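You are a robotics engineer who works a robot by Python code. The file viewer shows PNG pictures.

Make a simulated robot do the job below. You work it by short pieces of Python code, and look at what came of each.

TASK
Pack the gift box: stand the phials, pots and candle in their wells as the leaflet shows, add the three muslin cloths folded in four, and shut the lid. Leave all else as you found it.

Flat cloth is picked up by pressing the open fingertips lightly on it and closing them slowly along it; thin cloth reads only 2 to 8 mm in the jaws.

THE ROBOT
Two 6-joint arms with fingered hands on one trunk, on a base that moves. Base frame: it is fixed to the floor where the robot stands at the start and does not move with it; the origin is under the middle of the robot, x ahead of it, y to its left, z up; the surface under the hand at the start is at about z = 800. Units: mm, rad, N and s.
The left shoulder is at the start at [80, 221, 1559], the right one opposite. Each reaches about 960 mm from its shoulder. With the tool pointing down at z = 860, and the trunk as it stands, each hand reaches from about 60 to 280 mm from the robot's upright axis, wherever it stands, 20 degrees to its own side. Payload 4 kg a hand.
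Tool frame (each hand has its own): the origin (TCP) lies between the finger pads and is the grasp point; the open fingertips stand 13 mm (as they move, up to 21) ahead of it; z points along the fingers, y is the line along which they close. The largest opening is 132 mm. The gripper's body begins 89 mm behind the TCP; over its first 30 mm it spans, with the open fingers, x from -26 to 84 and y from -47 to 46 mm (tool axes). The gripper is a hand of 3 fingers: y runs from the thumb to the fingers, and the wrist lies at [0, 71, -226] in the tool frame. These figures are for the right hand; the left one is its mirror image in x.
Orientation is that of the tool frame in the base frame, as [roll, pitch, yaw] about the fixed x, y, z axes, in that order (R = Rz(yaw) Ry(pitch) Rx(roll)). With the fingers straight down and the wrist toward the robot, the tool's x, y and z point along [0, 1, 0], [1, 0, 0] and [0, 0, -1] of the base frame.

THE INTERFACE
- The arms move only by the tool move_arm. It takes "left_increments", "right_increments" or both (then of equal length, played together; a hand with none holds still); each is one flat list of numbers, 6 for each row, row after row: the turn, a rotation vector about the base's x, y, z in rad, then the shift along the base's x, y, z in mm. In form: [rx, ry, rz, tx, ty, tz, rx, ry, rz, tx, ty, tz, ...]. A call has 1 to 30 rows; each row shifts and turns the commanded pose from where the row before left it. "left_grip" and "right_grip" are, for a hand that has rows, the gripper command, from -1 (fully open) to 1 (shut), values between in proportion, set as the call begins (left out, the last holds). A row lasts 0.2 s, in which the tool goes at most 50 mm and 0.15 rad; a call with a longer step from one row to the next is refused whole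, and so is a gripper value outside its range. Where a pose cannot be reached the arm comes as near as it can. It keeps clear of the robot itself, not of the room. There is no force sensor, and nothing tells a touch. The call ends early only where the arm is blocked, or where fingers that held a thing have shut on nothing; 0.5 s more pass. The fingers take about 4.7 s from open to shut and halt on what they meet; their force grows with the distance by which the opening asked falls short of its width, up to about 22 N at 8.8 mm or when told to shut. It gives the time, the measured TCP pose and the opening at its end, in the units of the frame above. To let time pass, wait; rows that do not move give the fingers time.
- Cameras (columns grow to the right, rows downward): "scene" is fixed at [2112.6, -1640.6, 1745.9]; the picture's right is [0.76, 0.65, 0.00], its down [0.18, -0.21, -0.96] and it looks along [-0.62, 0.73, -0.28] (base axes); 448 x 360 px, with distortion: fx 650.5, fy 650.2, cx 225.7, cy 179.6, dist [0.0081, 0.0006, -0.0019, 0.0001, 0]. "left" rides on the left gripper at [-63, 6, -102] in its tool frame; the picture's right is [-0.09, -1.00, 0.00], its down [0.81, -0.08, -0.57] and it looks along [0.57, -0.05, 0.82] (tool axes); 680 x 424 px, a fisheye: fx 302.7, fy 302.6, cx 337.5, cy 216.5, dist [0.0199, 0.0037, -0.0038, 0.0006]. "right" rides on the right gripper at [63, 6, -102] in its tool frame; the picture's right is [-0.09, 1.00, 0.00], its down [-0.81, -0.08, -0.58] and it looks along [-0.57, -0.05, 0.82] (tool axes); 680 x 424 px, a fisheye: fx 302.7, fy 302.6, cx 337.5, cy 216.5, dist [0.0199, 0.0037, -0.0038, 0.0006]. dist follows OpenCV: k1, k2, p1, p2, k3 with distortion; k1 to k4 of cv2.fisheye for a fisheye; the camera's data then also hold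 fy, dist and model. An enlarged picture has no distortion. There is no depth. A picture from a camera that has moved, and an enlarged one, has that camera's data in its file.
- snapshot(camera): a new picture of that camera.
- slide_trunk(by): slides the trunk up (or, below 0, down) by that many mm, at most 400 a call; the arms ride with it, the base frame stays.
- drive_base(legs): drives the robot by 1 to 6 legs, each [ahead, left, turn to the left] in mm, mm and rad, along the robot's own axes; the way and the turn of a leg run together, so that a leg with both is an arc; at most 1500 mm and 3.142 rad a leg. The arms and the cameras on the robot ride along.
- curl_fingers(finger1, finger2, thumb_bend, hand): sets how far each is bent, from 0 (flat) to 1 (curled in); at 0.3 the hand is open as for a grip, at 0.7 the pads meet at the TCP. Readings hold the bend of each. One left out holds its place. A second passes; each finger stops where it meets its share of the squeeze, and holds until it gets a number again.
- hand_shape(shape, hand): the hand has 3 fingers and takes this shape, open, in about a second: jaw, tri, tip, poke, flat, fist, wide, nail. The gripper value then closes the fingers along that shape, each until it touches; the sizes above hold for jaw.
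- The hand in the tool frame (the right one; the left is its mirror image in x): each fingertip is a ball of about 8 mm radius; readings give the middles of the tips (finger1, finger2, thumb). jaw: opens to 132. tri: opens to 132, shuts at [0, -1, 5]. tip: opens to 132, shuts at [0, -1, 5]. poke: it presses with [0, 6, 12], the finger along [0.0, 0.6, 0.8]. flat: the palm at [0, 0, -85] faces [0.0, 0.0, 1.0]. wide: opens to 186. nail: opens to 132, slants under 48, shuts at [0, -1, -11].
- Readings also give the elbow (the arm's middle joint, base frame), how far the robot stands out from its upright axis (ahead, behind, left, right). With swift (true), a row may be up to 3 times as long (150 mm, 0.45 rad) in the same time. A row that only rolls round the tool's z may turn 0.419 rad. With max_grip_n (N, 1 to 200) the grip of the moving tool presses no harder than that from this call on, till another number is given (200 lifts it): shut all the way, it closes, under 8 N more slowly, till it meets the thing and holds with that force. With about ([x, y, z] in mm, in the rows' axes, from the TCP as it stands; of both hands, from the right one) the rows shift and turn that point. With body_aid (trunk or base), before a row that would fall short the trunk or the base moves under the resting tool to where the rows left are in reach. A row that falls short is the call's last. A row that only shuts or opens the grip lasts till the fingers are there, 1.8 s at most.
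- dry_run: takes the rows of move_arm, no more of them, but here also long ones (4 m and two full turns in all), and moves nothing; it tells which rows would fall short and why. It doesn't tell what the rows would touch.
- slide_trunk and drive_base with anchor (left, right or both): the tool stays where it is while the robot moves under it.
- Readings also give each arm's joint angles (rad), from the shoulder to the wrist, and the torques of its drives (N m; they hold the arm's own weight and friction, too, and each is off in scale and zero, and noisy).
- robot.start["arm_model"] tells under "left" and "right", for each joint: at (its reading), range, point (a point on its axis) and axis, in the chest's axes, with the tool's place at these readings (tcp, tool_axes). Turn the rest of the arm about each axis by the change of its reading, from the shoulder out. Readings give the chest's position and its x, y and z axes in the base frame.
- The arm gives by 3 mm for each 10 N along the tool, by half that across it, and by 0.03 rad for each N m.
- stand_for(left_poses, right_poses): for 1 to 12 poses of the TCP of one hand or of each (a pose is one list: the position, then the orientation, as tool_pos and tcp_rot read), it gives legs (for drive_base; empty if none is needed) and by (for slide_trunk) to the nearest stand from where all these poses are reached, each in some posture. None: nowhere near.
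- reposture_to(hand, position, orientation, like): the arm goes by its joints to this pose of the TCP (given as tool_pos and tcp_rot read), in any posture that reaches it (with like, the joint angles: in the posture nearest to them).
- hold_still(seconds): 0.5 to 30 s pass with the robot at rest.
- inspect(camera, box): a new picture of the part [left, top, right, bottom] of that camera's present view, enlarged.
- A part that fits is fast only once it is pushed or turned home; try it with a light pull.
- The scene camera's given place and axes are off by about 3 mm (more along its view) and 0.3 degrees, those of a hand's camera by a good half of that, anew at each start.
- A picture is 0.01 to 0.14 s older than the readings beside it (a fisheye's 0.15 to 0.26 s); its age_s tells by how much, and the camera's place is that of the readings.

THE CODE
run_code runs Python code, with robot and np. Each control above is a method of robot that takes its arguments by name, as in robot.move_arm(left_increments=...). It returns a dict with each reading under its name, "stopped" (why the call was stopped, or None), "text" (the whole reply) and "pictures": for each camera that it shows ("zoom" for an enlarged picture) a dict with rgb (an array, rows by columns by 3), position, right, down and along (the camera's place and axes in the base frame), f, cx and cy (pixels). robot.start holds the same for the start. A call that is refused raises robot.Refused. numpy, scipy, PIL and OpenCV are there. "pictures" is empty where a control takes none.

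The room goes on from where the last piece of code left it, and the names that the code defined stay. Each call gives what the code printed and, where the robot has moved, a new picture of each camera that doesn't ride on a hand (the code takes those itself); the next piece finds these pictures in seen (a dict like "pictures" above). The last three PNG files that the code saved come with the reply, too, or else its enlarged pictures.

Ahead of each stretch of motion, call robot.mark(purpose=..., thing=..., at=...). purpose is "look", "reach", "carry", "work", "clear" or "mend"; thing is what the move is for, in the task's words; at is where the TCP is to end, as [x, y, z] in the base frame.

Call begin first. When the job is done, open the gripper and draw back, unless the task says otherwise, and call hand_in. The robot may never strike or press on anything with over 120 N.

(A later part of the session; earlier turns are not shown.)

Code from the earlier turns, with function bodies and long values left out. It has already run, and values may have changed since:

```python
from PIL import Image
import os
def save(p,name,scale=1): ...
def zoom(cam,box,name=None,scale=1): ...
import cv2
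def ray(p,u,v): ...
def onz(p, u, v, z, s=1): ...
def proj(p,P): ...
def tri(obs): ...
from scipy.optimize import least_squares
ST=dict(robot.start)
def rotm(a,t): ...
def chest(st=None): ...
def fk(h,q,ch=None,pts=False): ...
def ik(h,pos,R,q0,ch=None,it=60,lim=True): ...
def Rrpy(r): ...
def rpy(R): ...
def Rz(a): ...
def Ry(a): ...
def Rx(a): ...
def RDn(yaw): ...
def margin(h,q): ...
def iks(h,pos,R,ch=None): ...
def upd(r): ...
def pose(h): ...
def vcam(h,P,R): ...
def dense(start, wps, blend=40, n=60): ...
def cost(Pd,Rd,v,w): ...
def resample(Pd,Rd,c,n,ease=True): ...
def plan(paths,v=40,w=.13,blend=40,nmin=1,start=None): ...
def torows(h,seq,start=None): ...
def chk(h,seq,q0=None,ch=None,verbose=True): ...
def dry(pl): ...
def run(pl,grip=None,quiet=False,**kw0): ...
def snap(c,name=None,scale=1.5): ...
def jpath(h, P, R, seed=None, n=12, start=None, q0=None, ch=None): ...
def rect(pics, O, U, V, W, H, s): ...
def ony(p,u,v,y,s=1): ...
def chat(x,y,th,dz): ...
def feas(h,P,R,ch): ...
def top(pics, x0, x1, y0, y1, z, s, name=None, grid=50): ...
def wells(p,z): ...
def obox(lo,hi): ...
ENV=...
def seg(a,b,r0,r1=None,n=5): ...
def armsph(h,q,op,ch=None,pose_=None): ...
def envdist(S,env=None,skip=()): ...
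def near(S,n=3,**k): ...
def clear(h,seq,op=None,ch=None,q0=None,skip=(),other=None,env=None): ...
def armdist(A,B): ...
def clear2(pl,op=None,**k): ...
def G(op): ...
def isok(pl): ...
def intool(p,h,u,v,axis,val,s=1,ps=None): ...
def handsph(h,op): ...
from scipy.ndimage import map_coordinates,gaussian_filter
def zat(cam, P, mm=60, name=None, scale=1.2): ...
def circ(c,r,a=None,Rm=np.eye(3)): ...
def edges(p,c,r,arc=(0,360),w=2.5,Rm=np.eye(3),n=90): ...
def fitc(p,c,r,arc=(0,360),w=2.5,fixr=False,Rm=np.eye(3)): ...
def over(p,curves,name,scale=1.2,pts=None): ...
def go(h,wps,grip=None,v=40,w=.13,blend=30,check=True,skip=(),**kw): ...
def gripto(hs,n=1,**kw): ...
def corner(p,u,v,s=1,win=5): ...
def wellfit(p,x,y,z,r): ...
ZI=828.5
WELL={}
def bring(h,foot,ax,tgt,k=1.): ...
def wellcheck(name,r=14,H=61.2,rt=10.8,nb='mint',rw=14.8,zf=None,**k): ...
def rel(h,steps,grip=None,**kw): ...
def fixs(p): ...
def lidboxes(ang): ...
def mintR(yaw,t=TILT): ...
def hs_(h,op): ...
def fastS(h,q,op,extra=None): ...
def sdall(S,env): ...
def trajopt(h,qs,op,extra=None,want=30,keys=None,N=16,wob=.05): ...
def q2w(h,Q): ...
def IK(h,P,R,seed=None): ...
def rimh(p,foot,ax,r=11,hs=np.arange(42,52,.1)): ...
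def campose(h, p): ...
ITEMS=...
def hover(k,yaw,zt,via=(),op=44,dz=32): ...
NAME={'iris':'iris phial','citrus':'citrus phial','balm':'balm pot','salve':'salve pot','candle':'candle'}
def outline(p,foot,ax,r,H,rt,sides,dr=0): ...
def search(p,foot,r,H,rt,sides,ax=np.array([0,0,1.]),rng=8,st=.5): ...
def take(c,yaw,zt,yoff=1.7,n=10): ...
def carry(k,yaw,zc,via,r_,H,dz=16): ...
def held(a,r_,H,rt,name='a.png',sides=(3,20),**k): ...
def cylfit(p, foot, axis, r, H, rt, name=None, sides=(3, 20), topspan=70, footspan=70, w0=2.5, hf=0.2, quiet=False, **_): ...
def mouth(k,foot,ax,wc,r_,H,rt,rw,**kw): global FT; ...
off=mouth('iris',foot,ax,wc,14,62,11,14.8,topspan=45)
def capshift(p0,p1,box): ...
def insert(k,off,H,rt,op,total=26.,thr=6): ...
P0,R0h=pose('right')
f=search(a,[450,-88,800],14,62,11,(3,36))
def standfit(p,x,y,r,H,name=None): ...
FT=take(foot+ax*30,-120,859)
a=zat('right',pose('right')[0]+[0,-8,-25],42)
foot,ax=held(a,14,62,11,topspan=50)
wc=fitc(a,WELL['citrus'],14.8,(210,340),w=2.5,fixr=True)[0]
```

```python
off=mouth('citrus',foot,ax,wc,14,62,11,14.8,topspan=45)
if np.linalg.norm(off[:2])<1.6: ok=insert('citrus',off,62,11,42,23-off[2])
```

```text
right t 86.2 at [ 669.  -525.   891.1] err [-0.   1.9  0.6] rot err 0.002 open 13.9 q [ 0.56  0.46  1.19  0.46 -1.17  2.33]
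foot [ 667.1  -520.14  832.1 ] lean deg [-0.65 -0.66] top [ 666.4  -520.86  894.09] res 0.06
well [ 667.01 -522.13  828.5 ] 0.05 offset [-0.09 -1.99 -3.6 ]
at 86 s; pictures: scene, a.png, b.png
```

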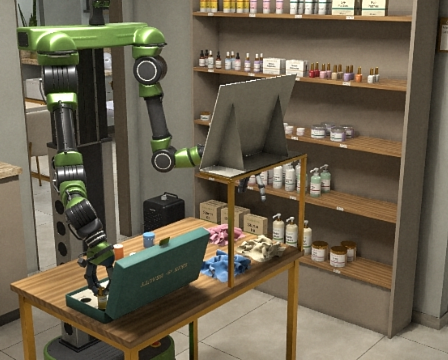

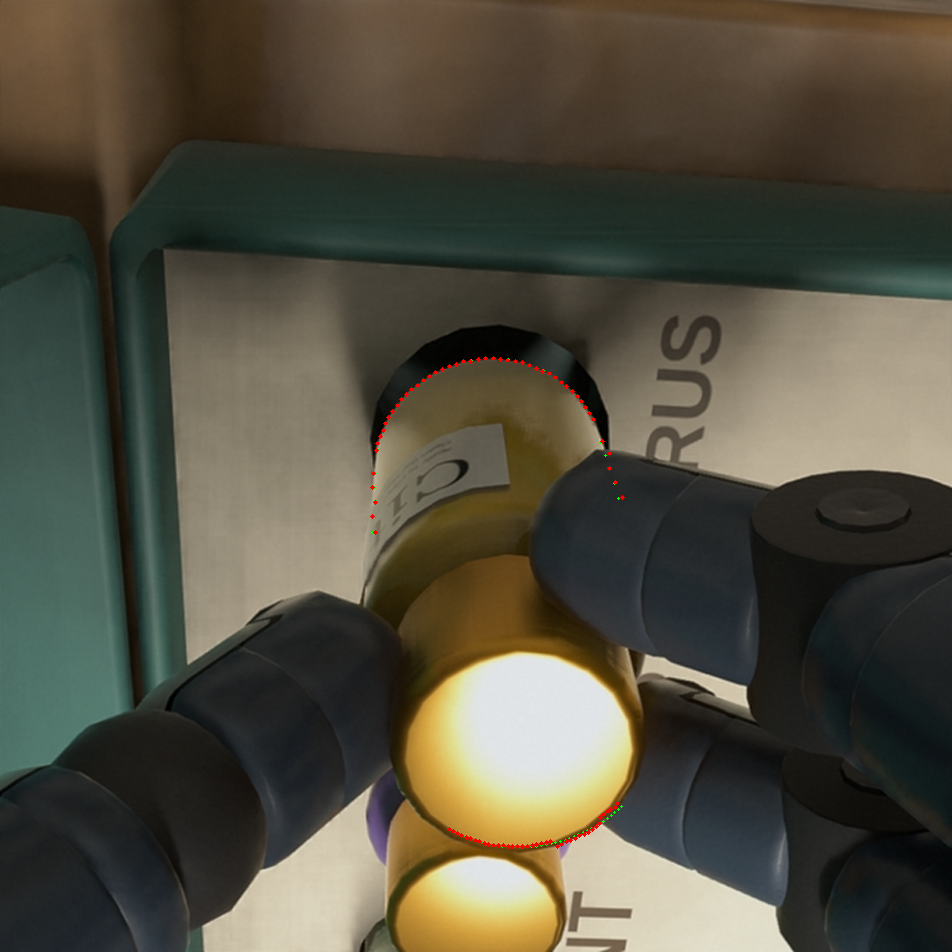

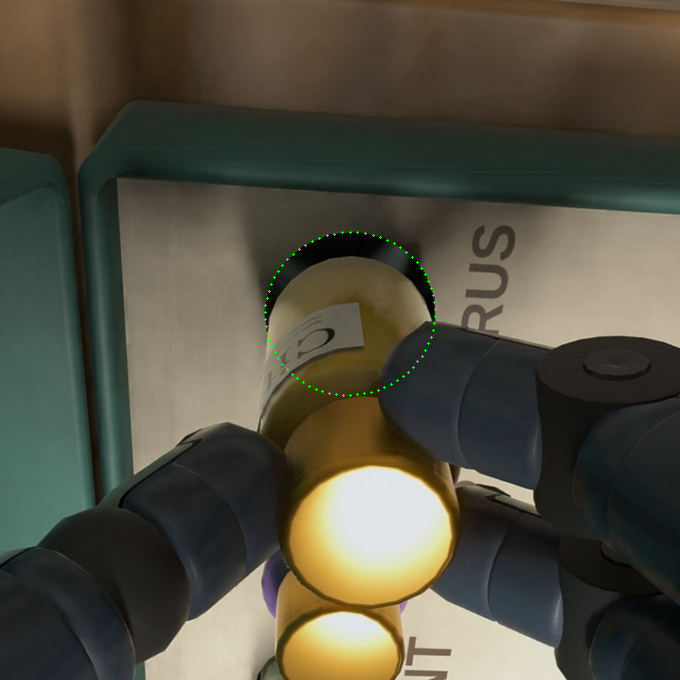

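```python
def remeasure(wc,r_,H,rt,rw,**kw):
    P,R=pose('right');a=zat('right',P+[0,-8,-22],r_+28)
    f,ax=cylfit(a,P+R@FT['foot'],R@FT['ax'],r_,H,rt,'c.png',w0=1.2,**kw)
    an=np.degrees(np.arctan2(*(a['position']-wc)[1::-1]))
    w2,_,e,uv=fitc(a,wc,rw,(an-70,an+70),w=.7,fixr=True);print('well',w2,e,'offset',w2-f);return w2-f
rel('right',[[off[0],off[1],-.6]])
off=remeasure(wc,14,62,11,14.8,topspan=45)
if np.linalg.norm(off[:2])<1.3: ok=insert('citrus',off,62,11,42,23-off[2])
```

```text
right t 87.1 at [668.5, -527.4, 889.9] rot [3.107, 0.002, -1.395] open 13.9 None
foot [ 666.49 -522.46  830.9 ] lean deg [-0.65 -0.52] top [ 665.79 -523.02  892.89] res 0.06
well [ 667.17 -522.62  828.5 ] 0.05 offset [ 0.68 -0.16 -2.4 ]
right t 88.2 at [668.8, -527.4, 881.6] rot [3.107, 0.002, -1.395] open 13.7 None
shift px 0.0 0.95 went down 8.299999999999955
right t 89.2 at [669.1, -527.4, 865.0] rot [3.107, 0.002, -1.395] open 15.4 None
right t 90.4 opening 42.6 tips [[12.2, 29.6, 5.0], [-12.0, 29.0, 5.3], [0.1, -30.8, 3.7]] at [668.9, -527.5, 864.9] None
at 90 s; pictures: scene, c.png, a.png, b.png
```

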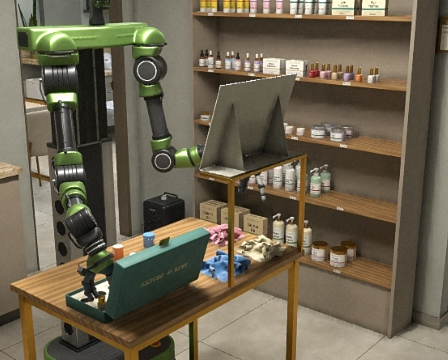

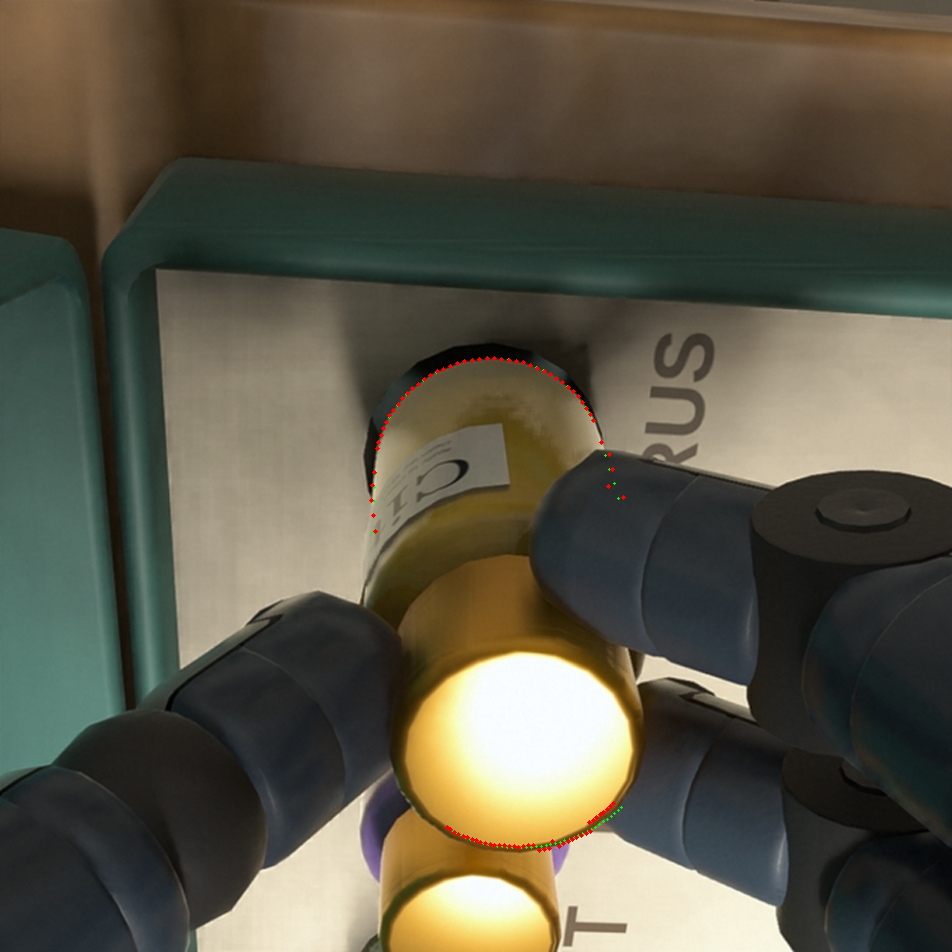

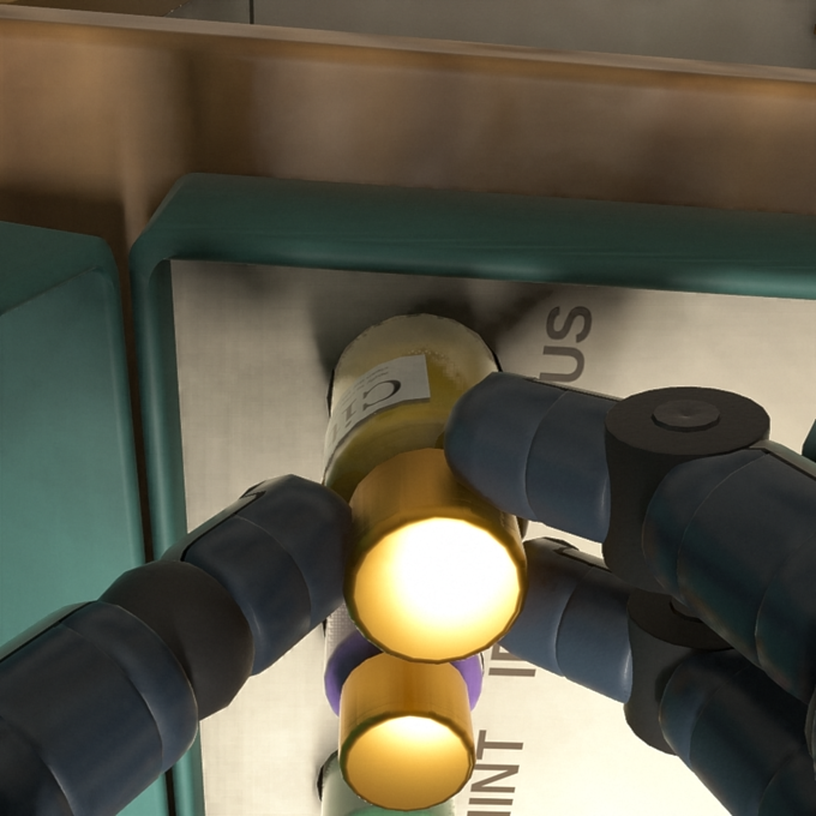

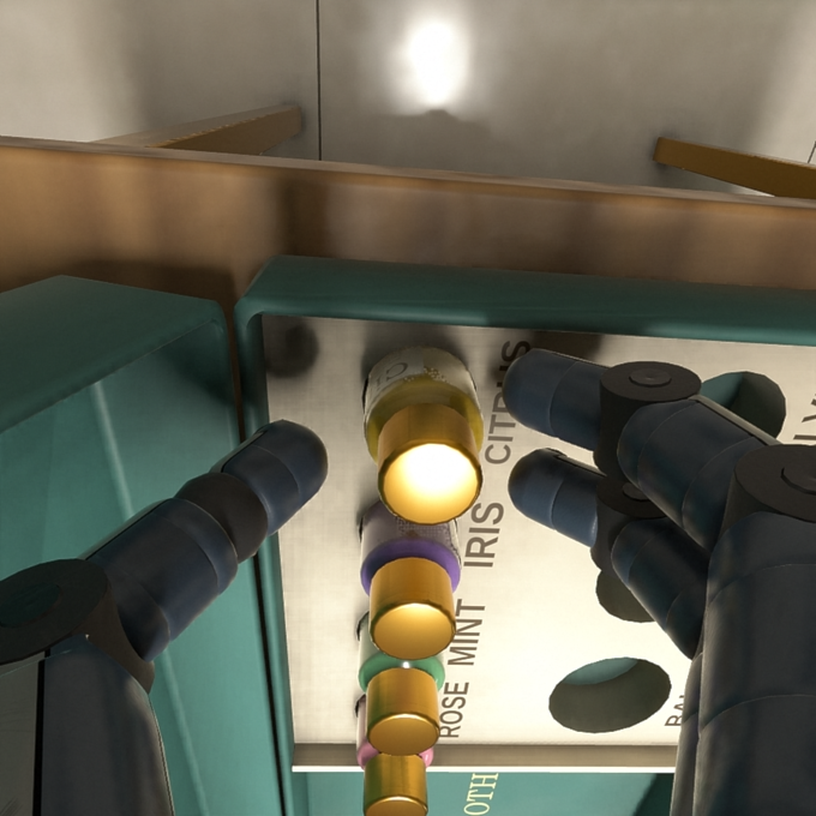

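```python
ENV['citrus_in']=obox([654,-534,828],[678,-510,867])
p=zat('right',[582,-400,828],40);c,rr,e=wellfit(p,582.2,-399.9,ZI,23.7);print('balm well',c,rr,e);WELL['balm']=np.array([582.2,-399.9,ZI])
ITEMS['balm']=(350,-34.5,23,50);ITEMS['candle']=(355.3,-195.2,20,50);ITEMS['salve']=(450.1,-202.3,16,44)
P0,R0h=pose('right')
a=hover('balm',-110,846,via=[(P0+[0,0,42],R0h,20),([400,-130,905],RDn(-122),60)],op=68,dz=34)
f=search(a,[350,-34.5,800],23,50,23,(3,40));print(f)
foot,ax=cylfit(a,f,[0,0,1],23,50,22.8,'a.png',sides=(3,36),w0=1.2)
standfit(a,f[0],f[1],23,50)
pc=zat('right',[355,-195,825],45);standfit(pc,355.3,-195.2,20,50,'b.png')
```

```text
balm well [ 581.95 -400.16  828.5 ] 23.69 0.05
right rows 17 min margin 0.38 max joint step 0.16 bad [] q_end [-0.67 -0.38  2.11  0.38 -1.14  2.54]
   clearance [('lid r', (18.6, 'row0', 's25')), ('balm', (19.8, 'row16', 's10')), ('citrus_in', (23.1, 'row0', 's0')), ('mint', (25.3, 'row3', 's20'))]
   between arms 185
right t 94.8 at [352.2 -32.7 879.6] err [ 0.21  0.72 -0.4 ] rot err 0.005 open 67.1 q [-0.67 -0.39  2.12  0.38 -1.14  2.54]
[351.  -33.5 800. ]
foot [350.62 -33.29 800.  ] lean deg [ 0.52 -0.5 ] top [351.07 -33.73 850.  ] res 0.05
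[350.49 -33.37  23.09  48.73] res 0.10
[ 356.21 -192.63   19.09   49.95] res 0.21
at 95 s; pictures: scene, a.png, b.png
```

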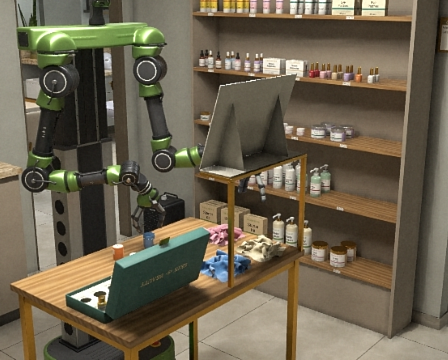

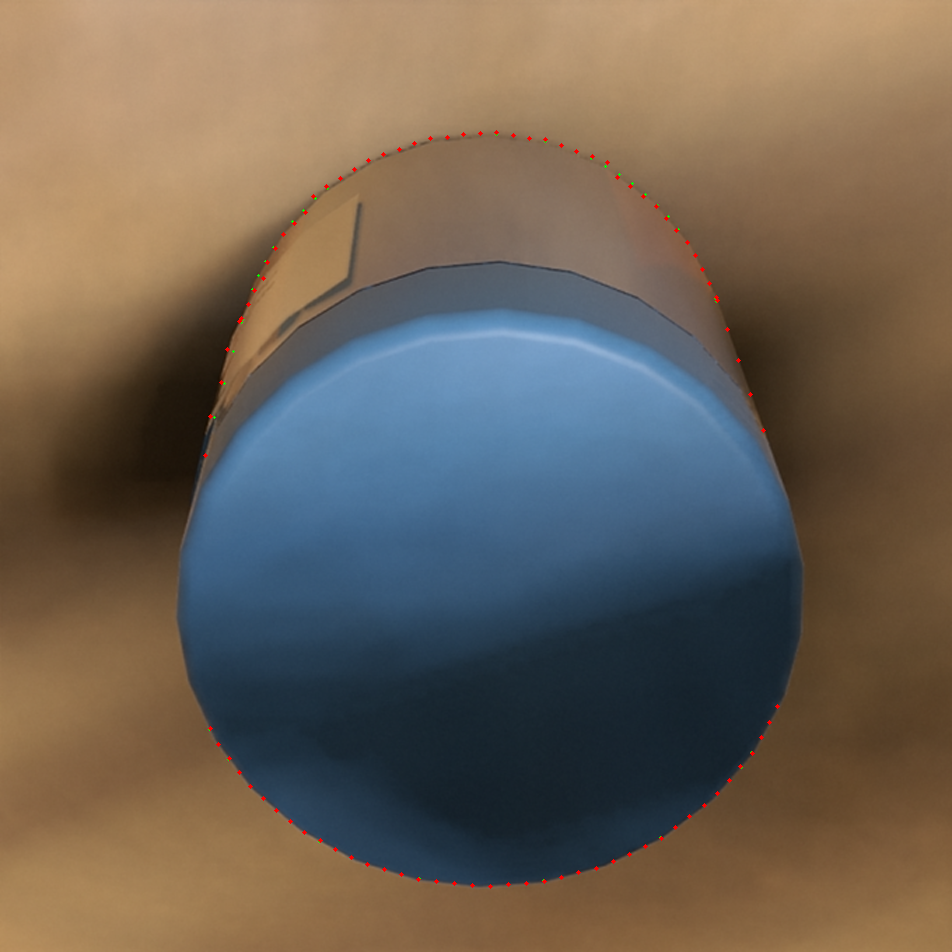

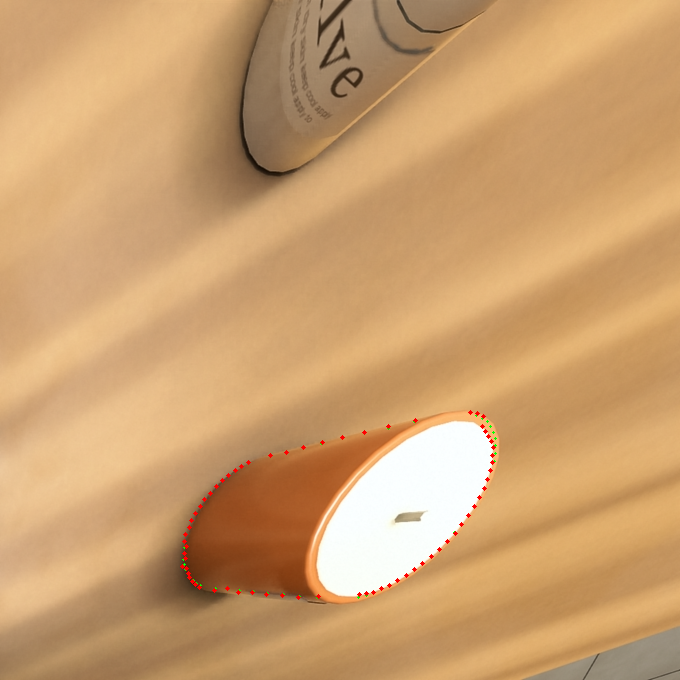

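```python
FT=take(np.array([350.7,-33.4]),-110,846,yoff=1.4)
a=carry('balm',-168,915,[([500,-300,915],RDn(-150),90)],23,50,dz=15)
a=zat('right',pose('right')[0]+[0,-8,-18],50)
foot,ax=held(a,23,49.5,22.9,topspan=55,sides=(3,15))
pw=zat('right',WELL['candle'],35);c,rr,e=wellfit(pw,*WELL['candle'][:2],ZI,20.7);print(c,rr)
wc=fitc(a,WELL['balm'],23.7,(220,330),w=2.5,fixr=True)[0];print(wc,WELL['balm']+c-WELL['candle'])
```

```text
right t 96.2 at [353.8 -33.7 845.8] err [ 0.46 -0.83 -0.2 ] rot err 0.004 open 67.1 q [-0.67 -0.39  2.02  0.39 -1.05  2.49]
right t 98.0 opening 39.1 tips [[11.8, 27.0, 5.5], [-12.7, 29.2, 5.1], [0.2, -27.3, 4.2]] at [354.0, -33.7, 846.0] None
right rows 15 min margin 0.34 max joint step 0.14 bad [] q_end [ 0.42  0.09  1.7   0.42 -1.22  2.48]
   clearance [('rose', (38.8, 'row14', 's20')), ('mint', (44.4, 'row14', 's20')), ('insert', (48.0, 'row14', 's0')), ('box f', (50.2, 'row14', 's10'))]
   between arms 185
   load ('insert', (3.5, 0))
right t 101.5 at [ 583.3 -403.2  889.2] err [-0.36 -0.15 -0.29] rot err 0.005 open 39.3 q [ 0.43  0.08  1.72  0.42 -1.23  2.47]
foot [ 581.57 -398.39  843.22] lean deg [-0.66 -0.81] top [ 581.   -399.09  892.72] res 0.05
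[ 583.9  -464.53  828.5 ] 20.41
[ 583.43 -402.32  828.5 ] [ 583.39 -402.33  828.5 ]
at 102 s; pictures: scene, a.png
```

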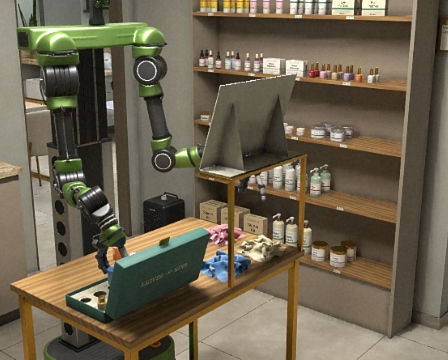

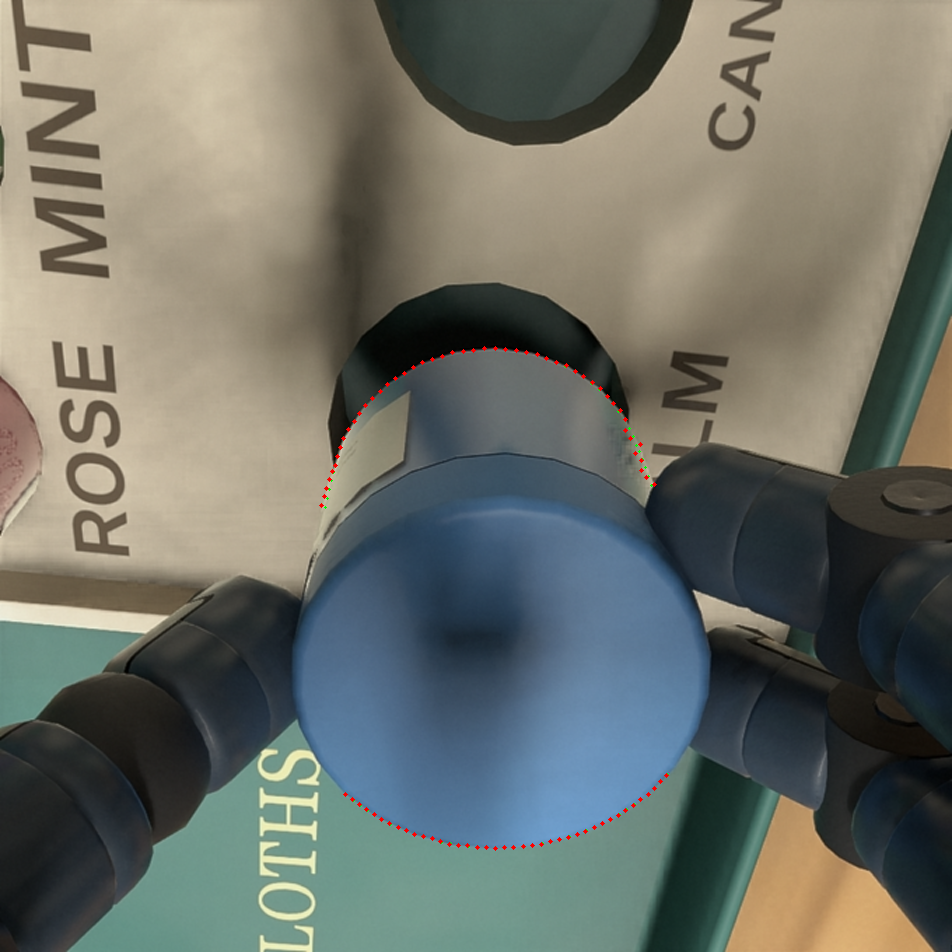

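```python
def planez(nb,rw):
    p=zat('right',WELL[nb],rw+15);c,rr,e=wellfit(p,*WELL[nb][:2],ZI,rw);cz=p['position'][2];z=cz-(cz-ZI)*rw/rr
    c,rr,e=wellfit(p,*c[:2],z,rw);print('plane z %.1f'%z,c);return z,c
def measure(k,nb,rnb,r_,H,rt,rw,**kw):
    z,c=planez(nb,rnb);wc=c+WELL[k]-WELL[nb]
    P,R=pose('right');a=zat('right',P+[0,-8,-18],r_+28);print('cam-tool',a['position']-vcam('right',P,R)['position'])
    f,ax=cylfit(a,P+R@FT['foot'],R@FT['ax'],r_,H,rt,'a.png',w0=1.5,**kw);print('offset',wc-f);return f,ax,wc
foot,ax,wc=measure('balm','candle',20.7,23,49.5,22.9,23.7,topspan=55,sides=(3,15))
P,R=pose('right');FT={'foot':R.T@(foot-P),'ax':R.T@ax}
Pn,Rn=bring('right',foot,ax,wc+[0,0,3.5]);go('right',[(Pn,Rn)],v=9,w=.06,check=False)
foot,ax,wc=measure('balm','candle',20.7,23,49.5,22.9,23.7,topspan=55,sides=(3,15));off=wc-foot
```

```text
plane z 826.2 [ 583.79 -464.54  826.18]
cam-tool [ 1.32  2.04 -0.02]
foot [ 581.6  -398.37  843.22] lean deg [-0.71 -0.88] top [ 580.99 -399.13  892.71] res 0.05
offset [  1.68  -3.98 -17.04]
right t 102.6 at [ 585.5 -406.8  875.8] err [-0.05 -0.33  0.1 ] rot err 0.008 open 38.8 q [ 0.42  0.08  1.67  0.41 -1.19  2.46]
plane z 829.1 [ 582.35 -463.17  829.08]
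cam-tool [ 1.52  2.07 -0.05]
foot [ 583.12 -402.81  829.74] lean deg [0.37 0.17] top [ 583.44 -402.66  879.24] res 0.06
offset [-1.27  1.84 -0.66]
at 103 s; pictures: scene, a.png
```

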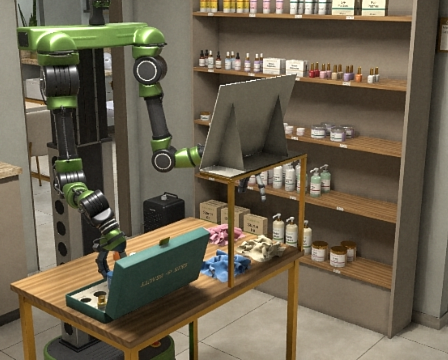

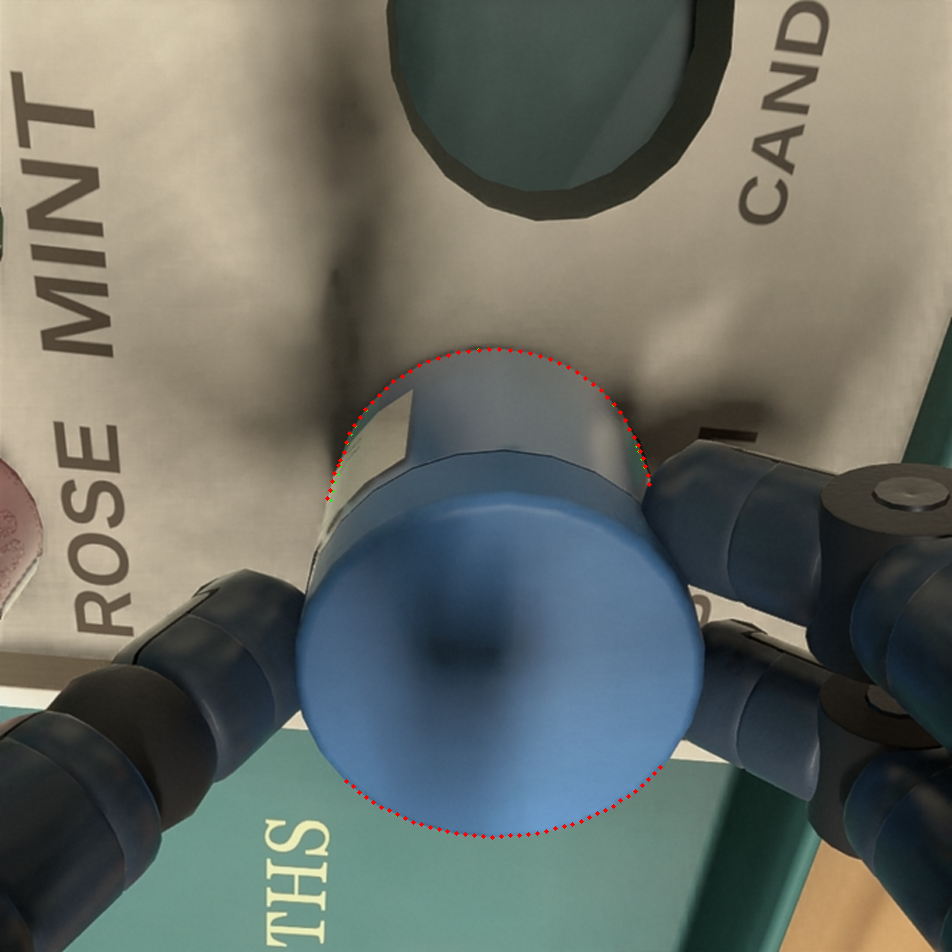

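```python
def settle(t=.5): return upd(robot.hold_still(seconds=t))
settle();print(pose('right')[0])
foot,ax,wc=measure('balm','candle',20.7,23,49.5,22.9,23.7,topspan=55,sides=(3,15));off=wc-foot
```

```text
[ 585.3 -406.9  875.6]
plane z 829.3 [ 582.47 -462.52  829.3 ]
cam-tool [1.59 2.17 0.01]
foot [ 582.97 -402.89  829.55] lean deg [0.43 0.13] top [ 583.35 -402.77  879.04] res 0.06
offset [-1.01  2.57 -0.25]
at 103 s; pictures: scene, a.png
```

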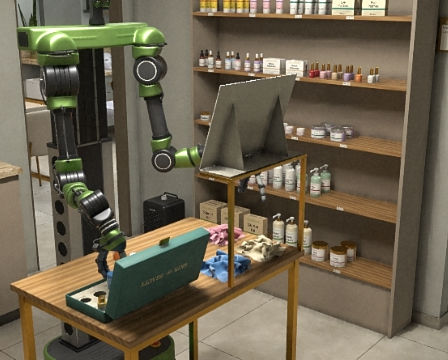

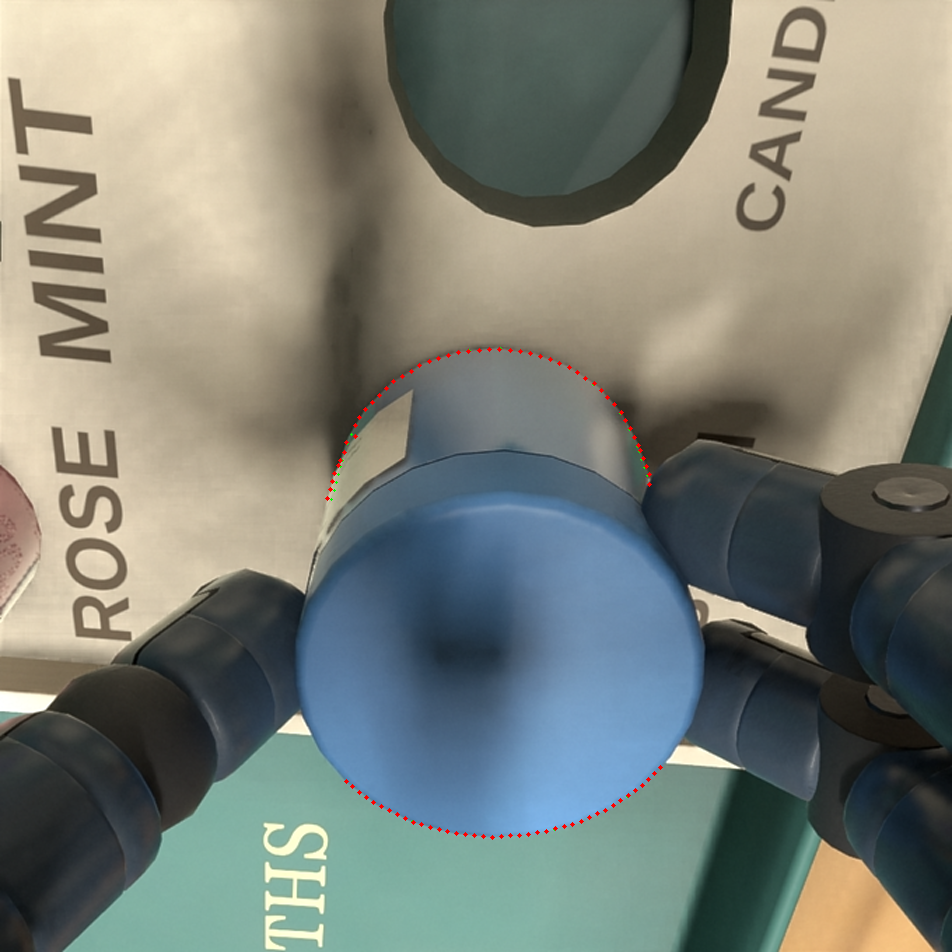

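```python
rel('right',[[off[0],off[1],1.2]]);settle()
foot,ax,wc=measure('balm','candle',20.7,23,49.5,22.9,23.7,topspan=55,sides=(3,15));off=wc-foot
os.replace('a.png','c.png')
if np.linalg.norm(off[:2])<1.0: ok=insert('balm',off,49.5,23,60,22.7-off[2])
```

```text
right t 103.7 at [584.3, -404.5, 876.7] rot [3.128, -0.017, -1.359] open 38.8 None
plane z 829.4 [ 582.48 -462.33  829.45]
cam-tool [1.59 2.37 0.01]
foot [ 582.4  -400.22  830.45] lean deg [0.35 0.53] top [ 582.7  -399.76  879.94] res 0.07
offset [-0.43  0.09 -1.  ]
right t 105.5 at [584.0, -402.9, 871.3] rot [3.128, -0.014, -1.359] open 38.8 None
shift px 6.082762530298219 0.95 went down 5.2000000000000455
NOT IN
at 106 s; pictures: scene, c.png, a.png
```

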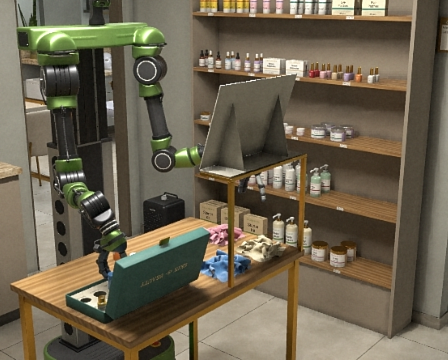

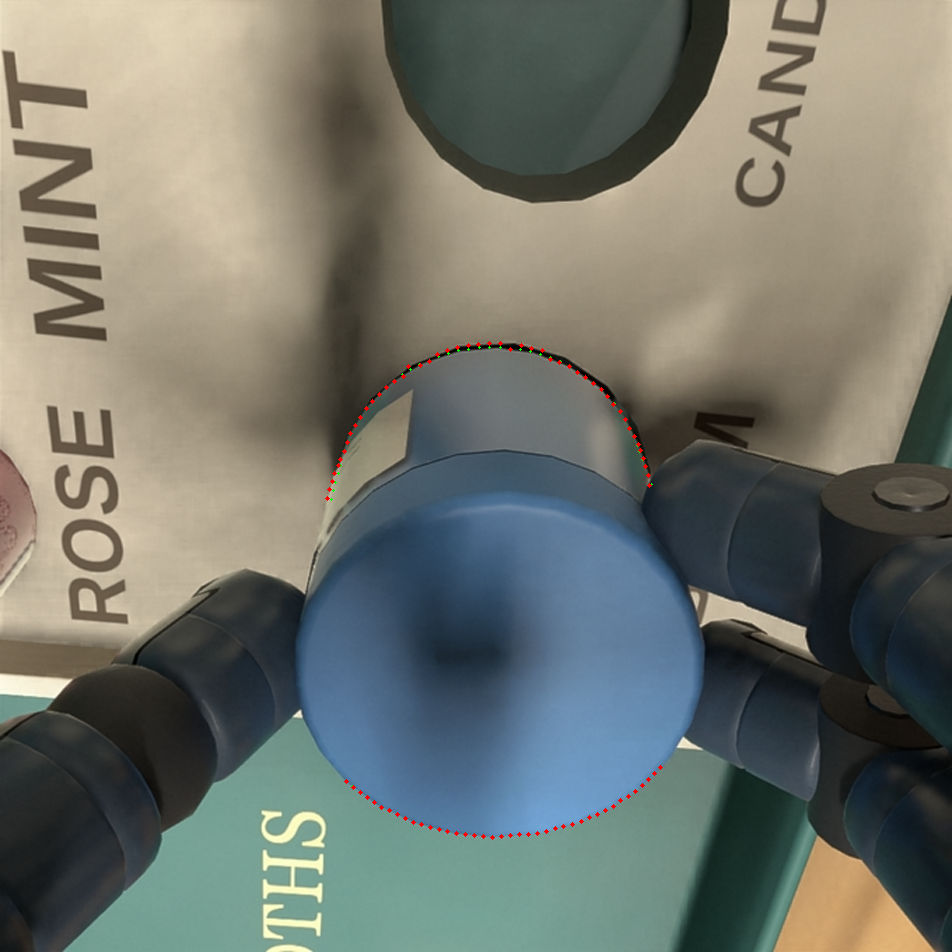

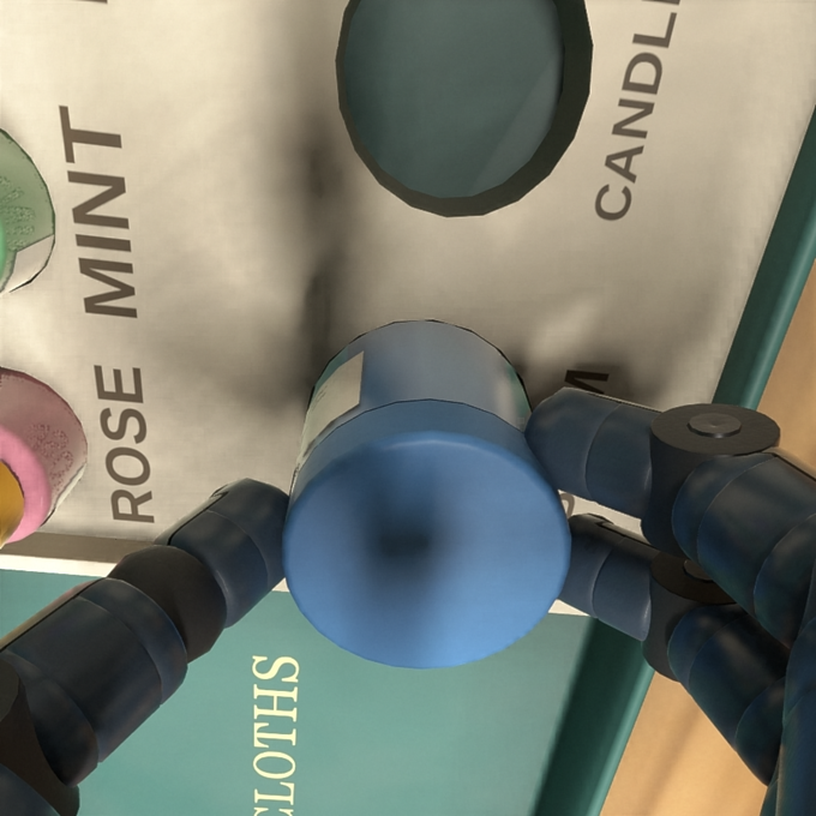

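```python
print(ST['right_joint torques'],ST['right_fingertips'])
settle();print(pose('right')[0],ST['right_tcp_rot'],ST['right_joint torques'])
z,c=planez('candle',20.7);wc=c+WELL['balm']-WELL['candle']
P,R=pose('right');a=zat('right',P+[0,-8,-18],40)
f0=P+R@FT['foot'];tp=f0+R@FT['ax']*49.5;print('model foot',f0,'top',tp,'well',wc)
print('top fit',fitc(a,tp,22.9,(20,180),w=1.5)[:3]);print('seam',fitc(a,f0+R@FT['ax']*38,23,(230,330),w=3,fixr=True)[:3])
over(a,[circ(wc,23.7)],'a.png',1.4)
s=zat('scene',[583,-400,840],60,'b.png',2.2)
```

```text
[2.84, 11.47, -2.77, 8.23, 0.26, 1.06, 0.24] [[11.8, 27.0, 5.5], [-12.7, 29.2, 5.1], [0.5, -26.1, 3.4]]
[ 584.  -402.9  871.3] [3.128, -0.012, -1.359] [2.46, 11.26, -2.83, 8.67, 0.15, 1.09, 0.19]
plane z 829.3 [ 582.44 -462.53  829.27]
model foot [ 581.91 -398.86  825.26] top [ 581.73 -398.77  874.76] well [ 581.94 -400.33  829.27]
top fit (array([ 581.61, -398.52,  874.76]), 23.19, 0.05)
seam (array([ 582.63, -398.37,  863.26]), 23, 0.27)
at 106 s; pictures: scene, a.png, b.png
```

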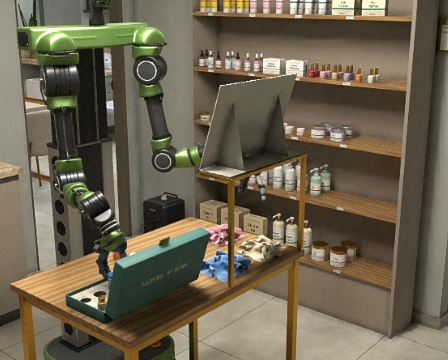

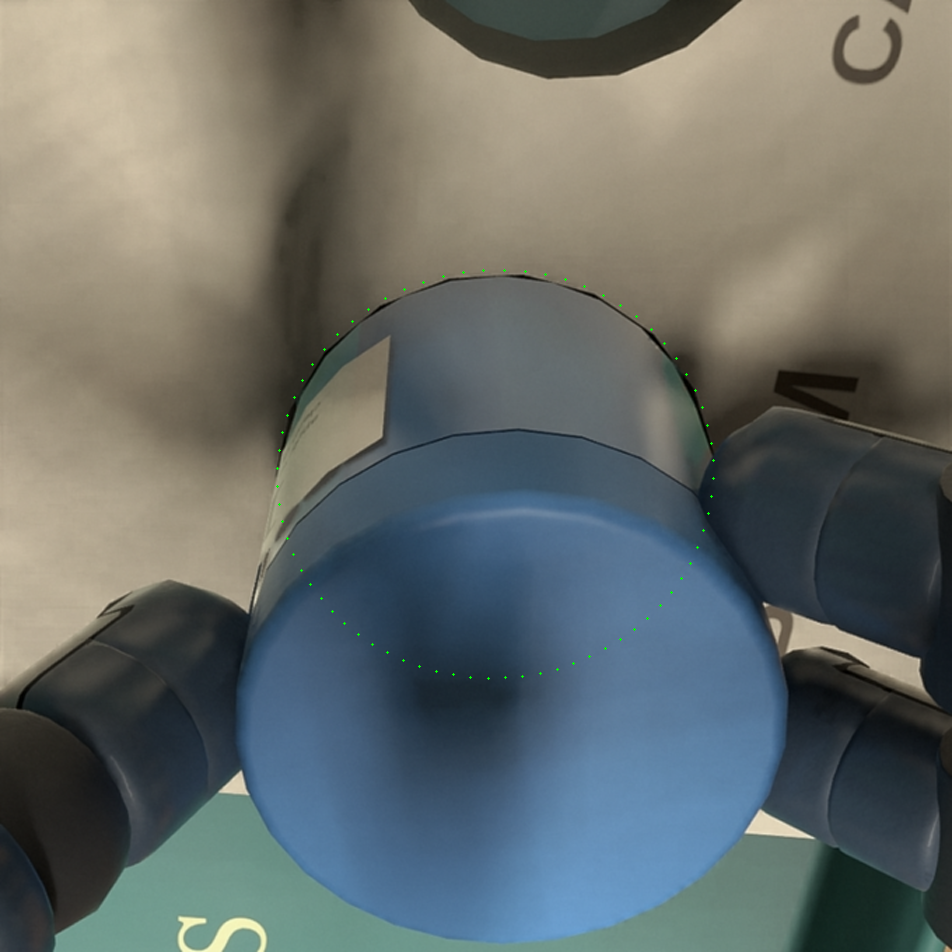

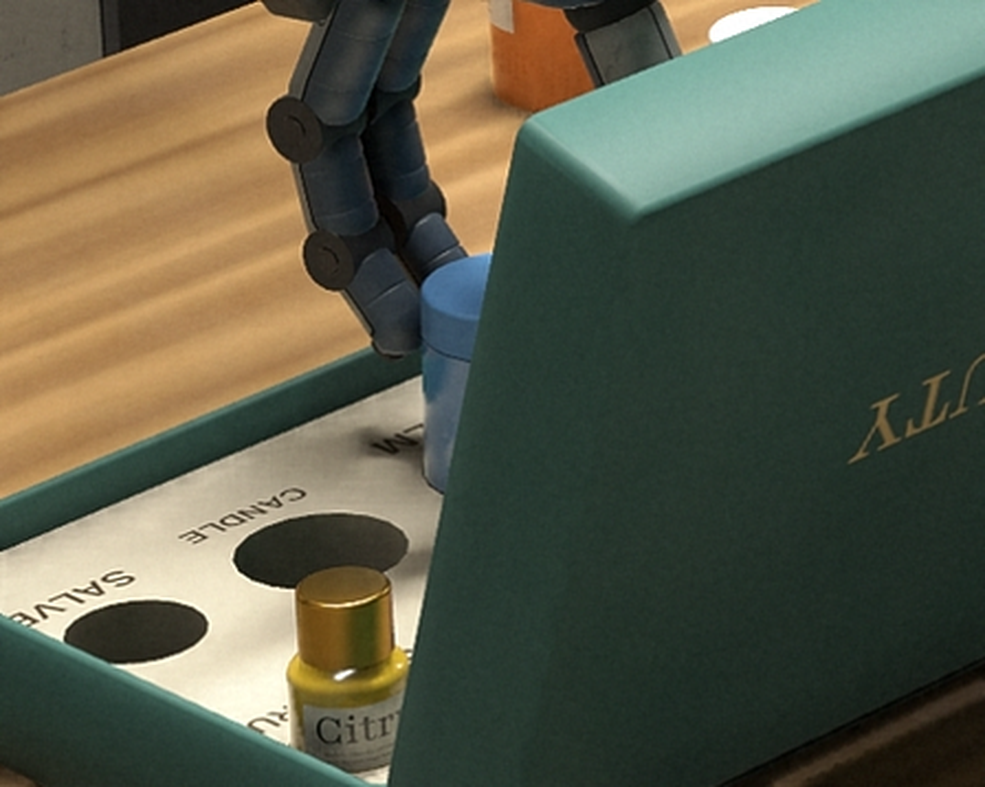

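```python
robot.mark(purpose='mend',thing='balm pot',at=[584,-403.5,874])
rel('right',[[0,.4,3],[0,.3,2.5]]);settle()
z,c=planez('candle',20.7);wc=c+WELL['balm']-WELL['candle']
P,R=pose('right');a=zat('right',wc+[0,-8,5],30,'a.png',1.5)
f0=P+R@FT['foot'];print(f0,P)
a2=zat('right',P+[0,-8,-18],45)
f,ax=cylfit(a2,np.r_[f0[:2]+[0,-.8],z+1],R@FT['ax'],23,49.5,22.9,'b.png',w0=1.,topspan=55,sides=(3,15));print('well',wc,'offset',wc-f)
```

```text
right t 107.0 at [584.2, -403.8, 873.5] rot [3.124, -0.01, -1.359] open 38.6 None
plane z 829.1 [ 582.37 -462.68  829.14]
[ 582.01 -399.61  827.48] [ 584.3 -403.7  873.5]
foot [ 581.59 -400.48  830.14] lean deg [ 1.13 -2.75] top [ 582.56 -402.86  879.58] res 0.07
well [ 581.87 -400.48  829.14] offset [ 0.28 -0.   -1.  ]
at 107 s; pictures: scene, a.png, b.png
```

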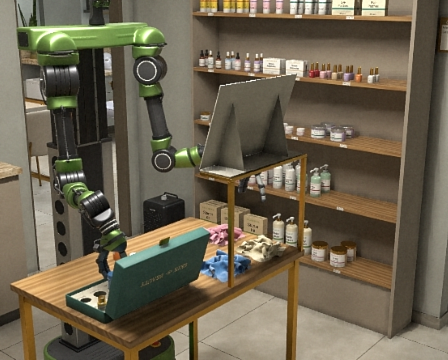

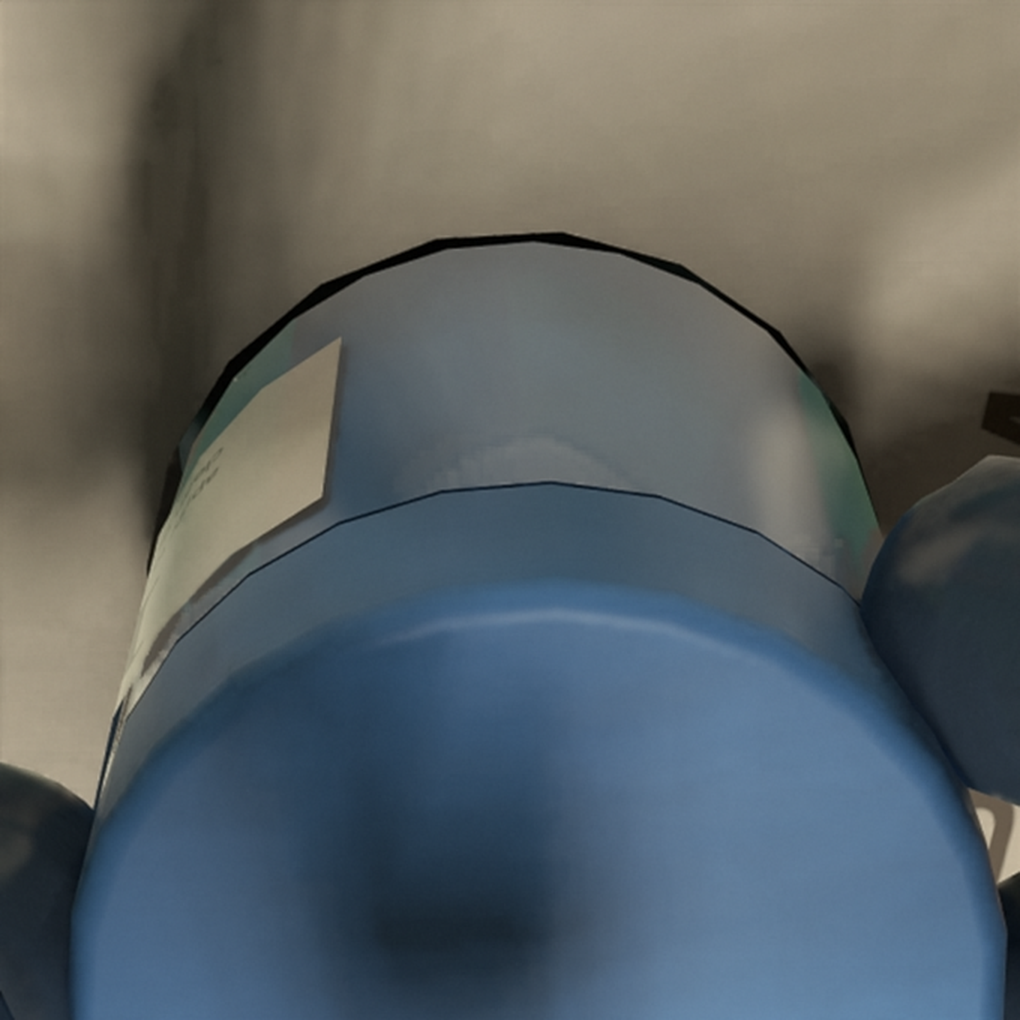

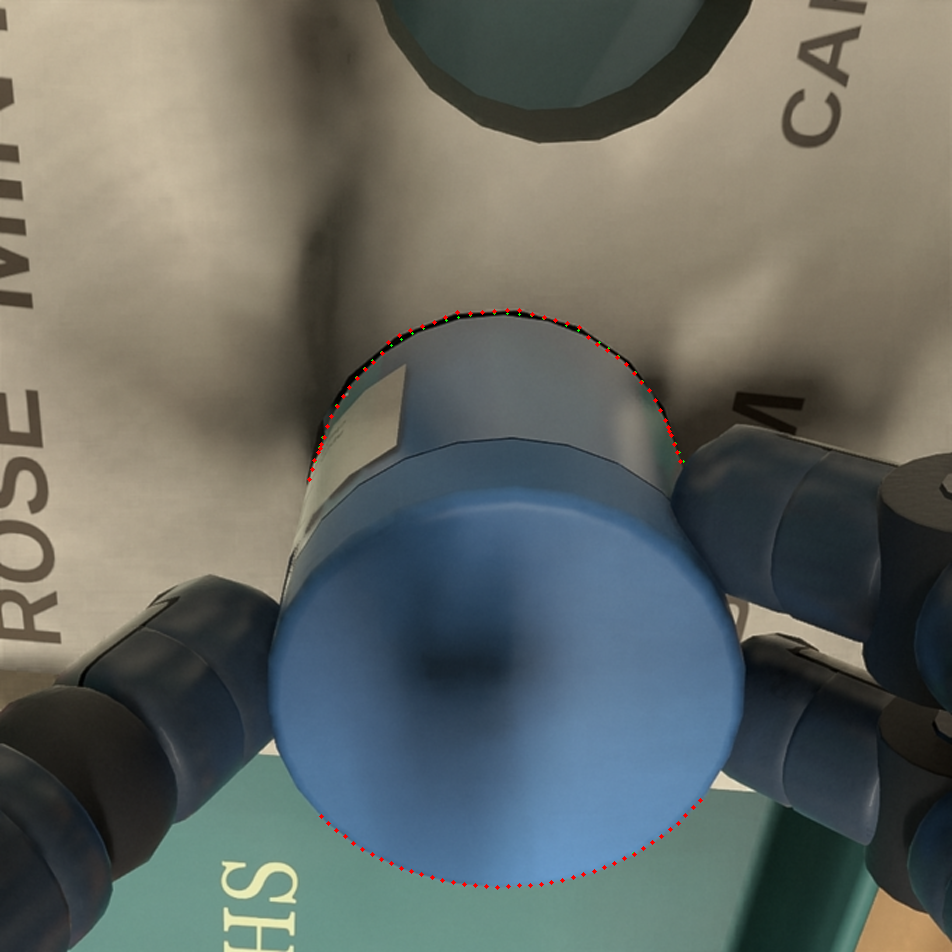

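```python
robot.mark(purpose='carry',thing='balm pot',at=[584.4,-403.7,852])
z0=pose('right')[0][2]
rel('right',[[.3,0,-1.5],[0,0,-2],[0,0,-2],[0,0,-2],[0,0,0]])
print('down',z0-pose('right')[0][2],ST['right_joint torques'])
a=zat('right',wc+[0,-8,5],30,'a.png',1.2)
```

```text
right t 108.7 at [584.2, -403.4, 866.3] rot [3.124, -0.009, -1.359] open 38.6 None
down 7.2000000000000455 [1.89, 12.52, -2.9, 11.05, 0.55, 0.94, 0.31]
at 109 s; pictures: scene, a.png
```

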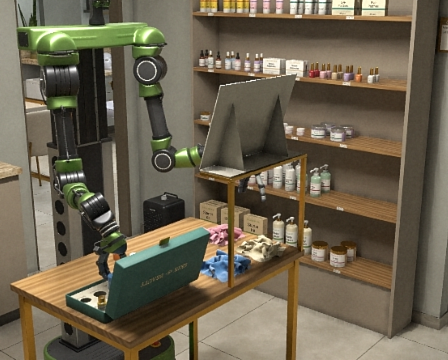

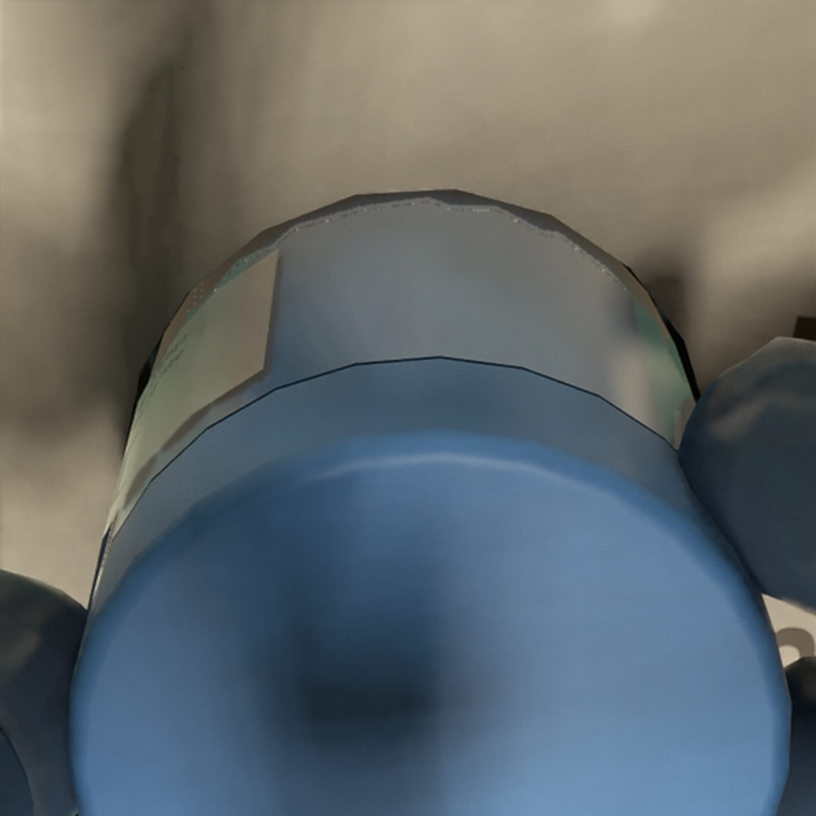

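```python
rel('right',[[0,0,-4],[0,0,-4],[0,0,-4],[0,0,-2.6],[0,0,0]]);print(ST['right_joint torques'])
if pose('right')[0][2]<853.5:
    robot.mark(purpose='clear',thing='balm pot',at=pose('right')[0].tolist());gripto({'right':G(62)})
a=zat('right',pose('right')[0]+[0,0,-10],70,'a.png')
s=zat('scene',[583,-400,840],60,'b.png',2.2)
```

```text
right t 110.2 at [584.1, -403.3, 851.7] rot [3.126, -0.01, -1.359] open 38.8 None
[1.98, 11.76, -2.98, 11.19, 0.59, 0.48, 0.39]
right t 111.4 opening 61.4 tips [[11.7, 39.4, 5.1], [-12.9, 38.5, 4.0], [0.3, -39.8, 4.2]] at [584.2, -402.5, 851.1] None
at 111 s; pictures: scene, a.png, b.png
```

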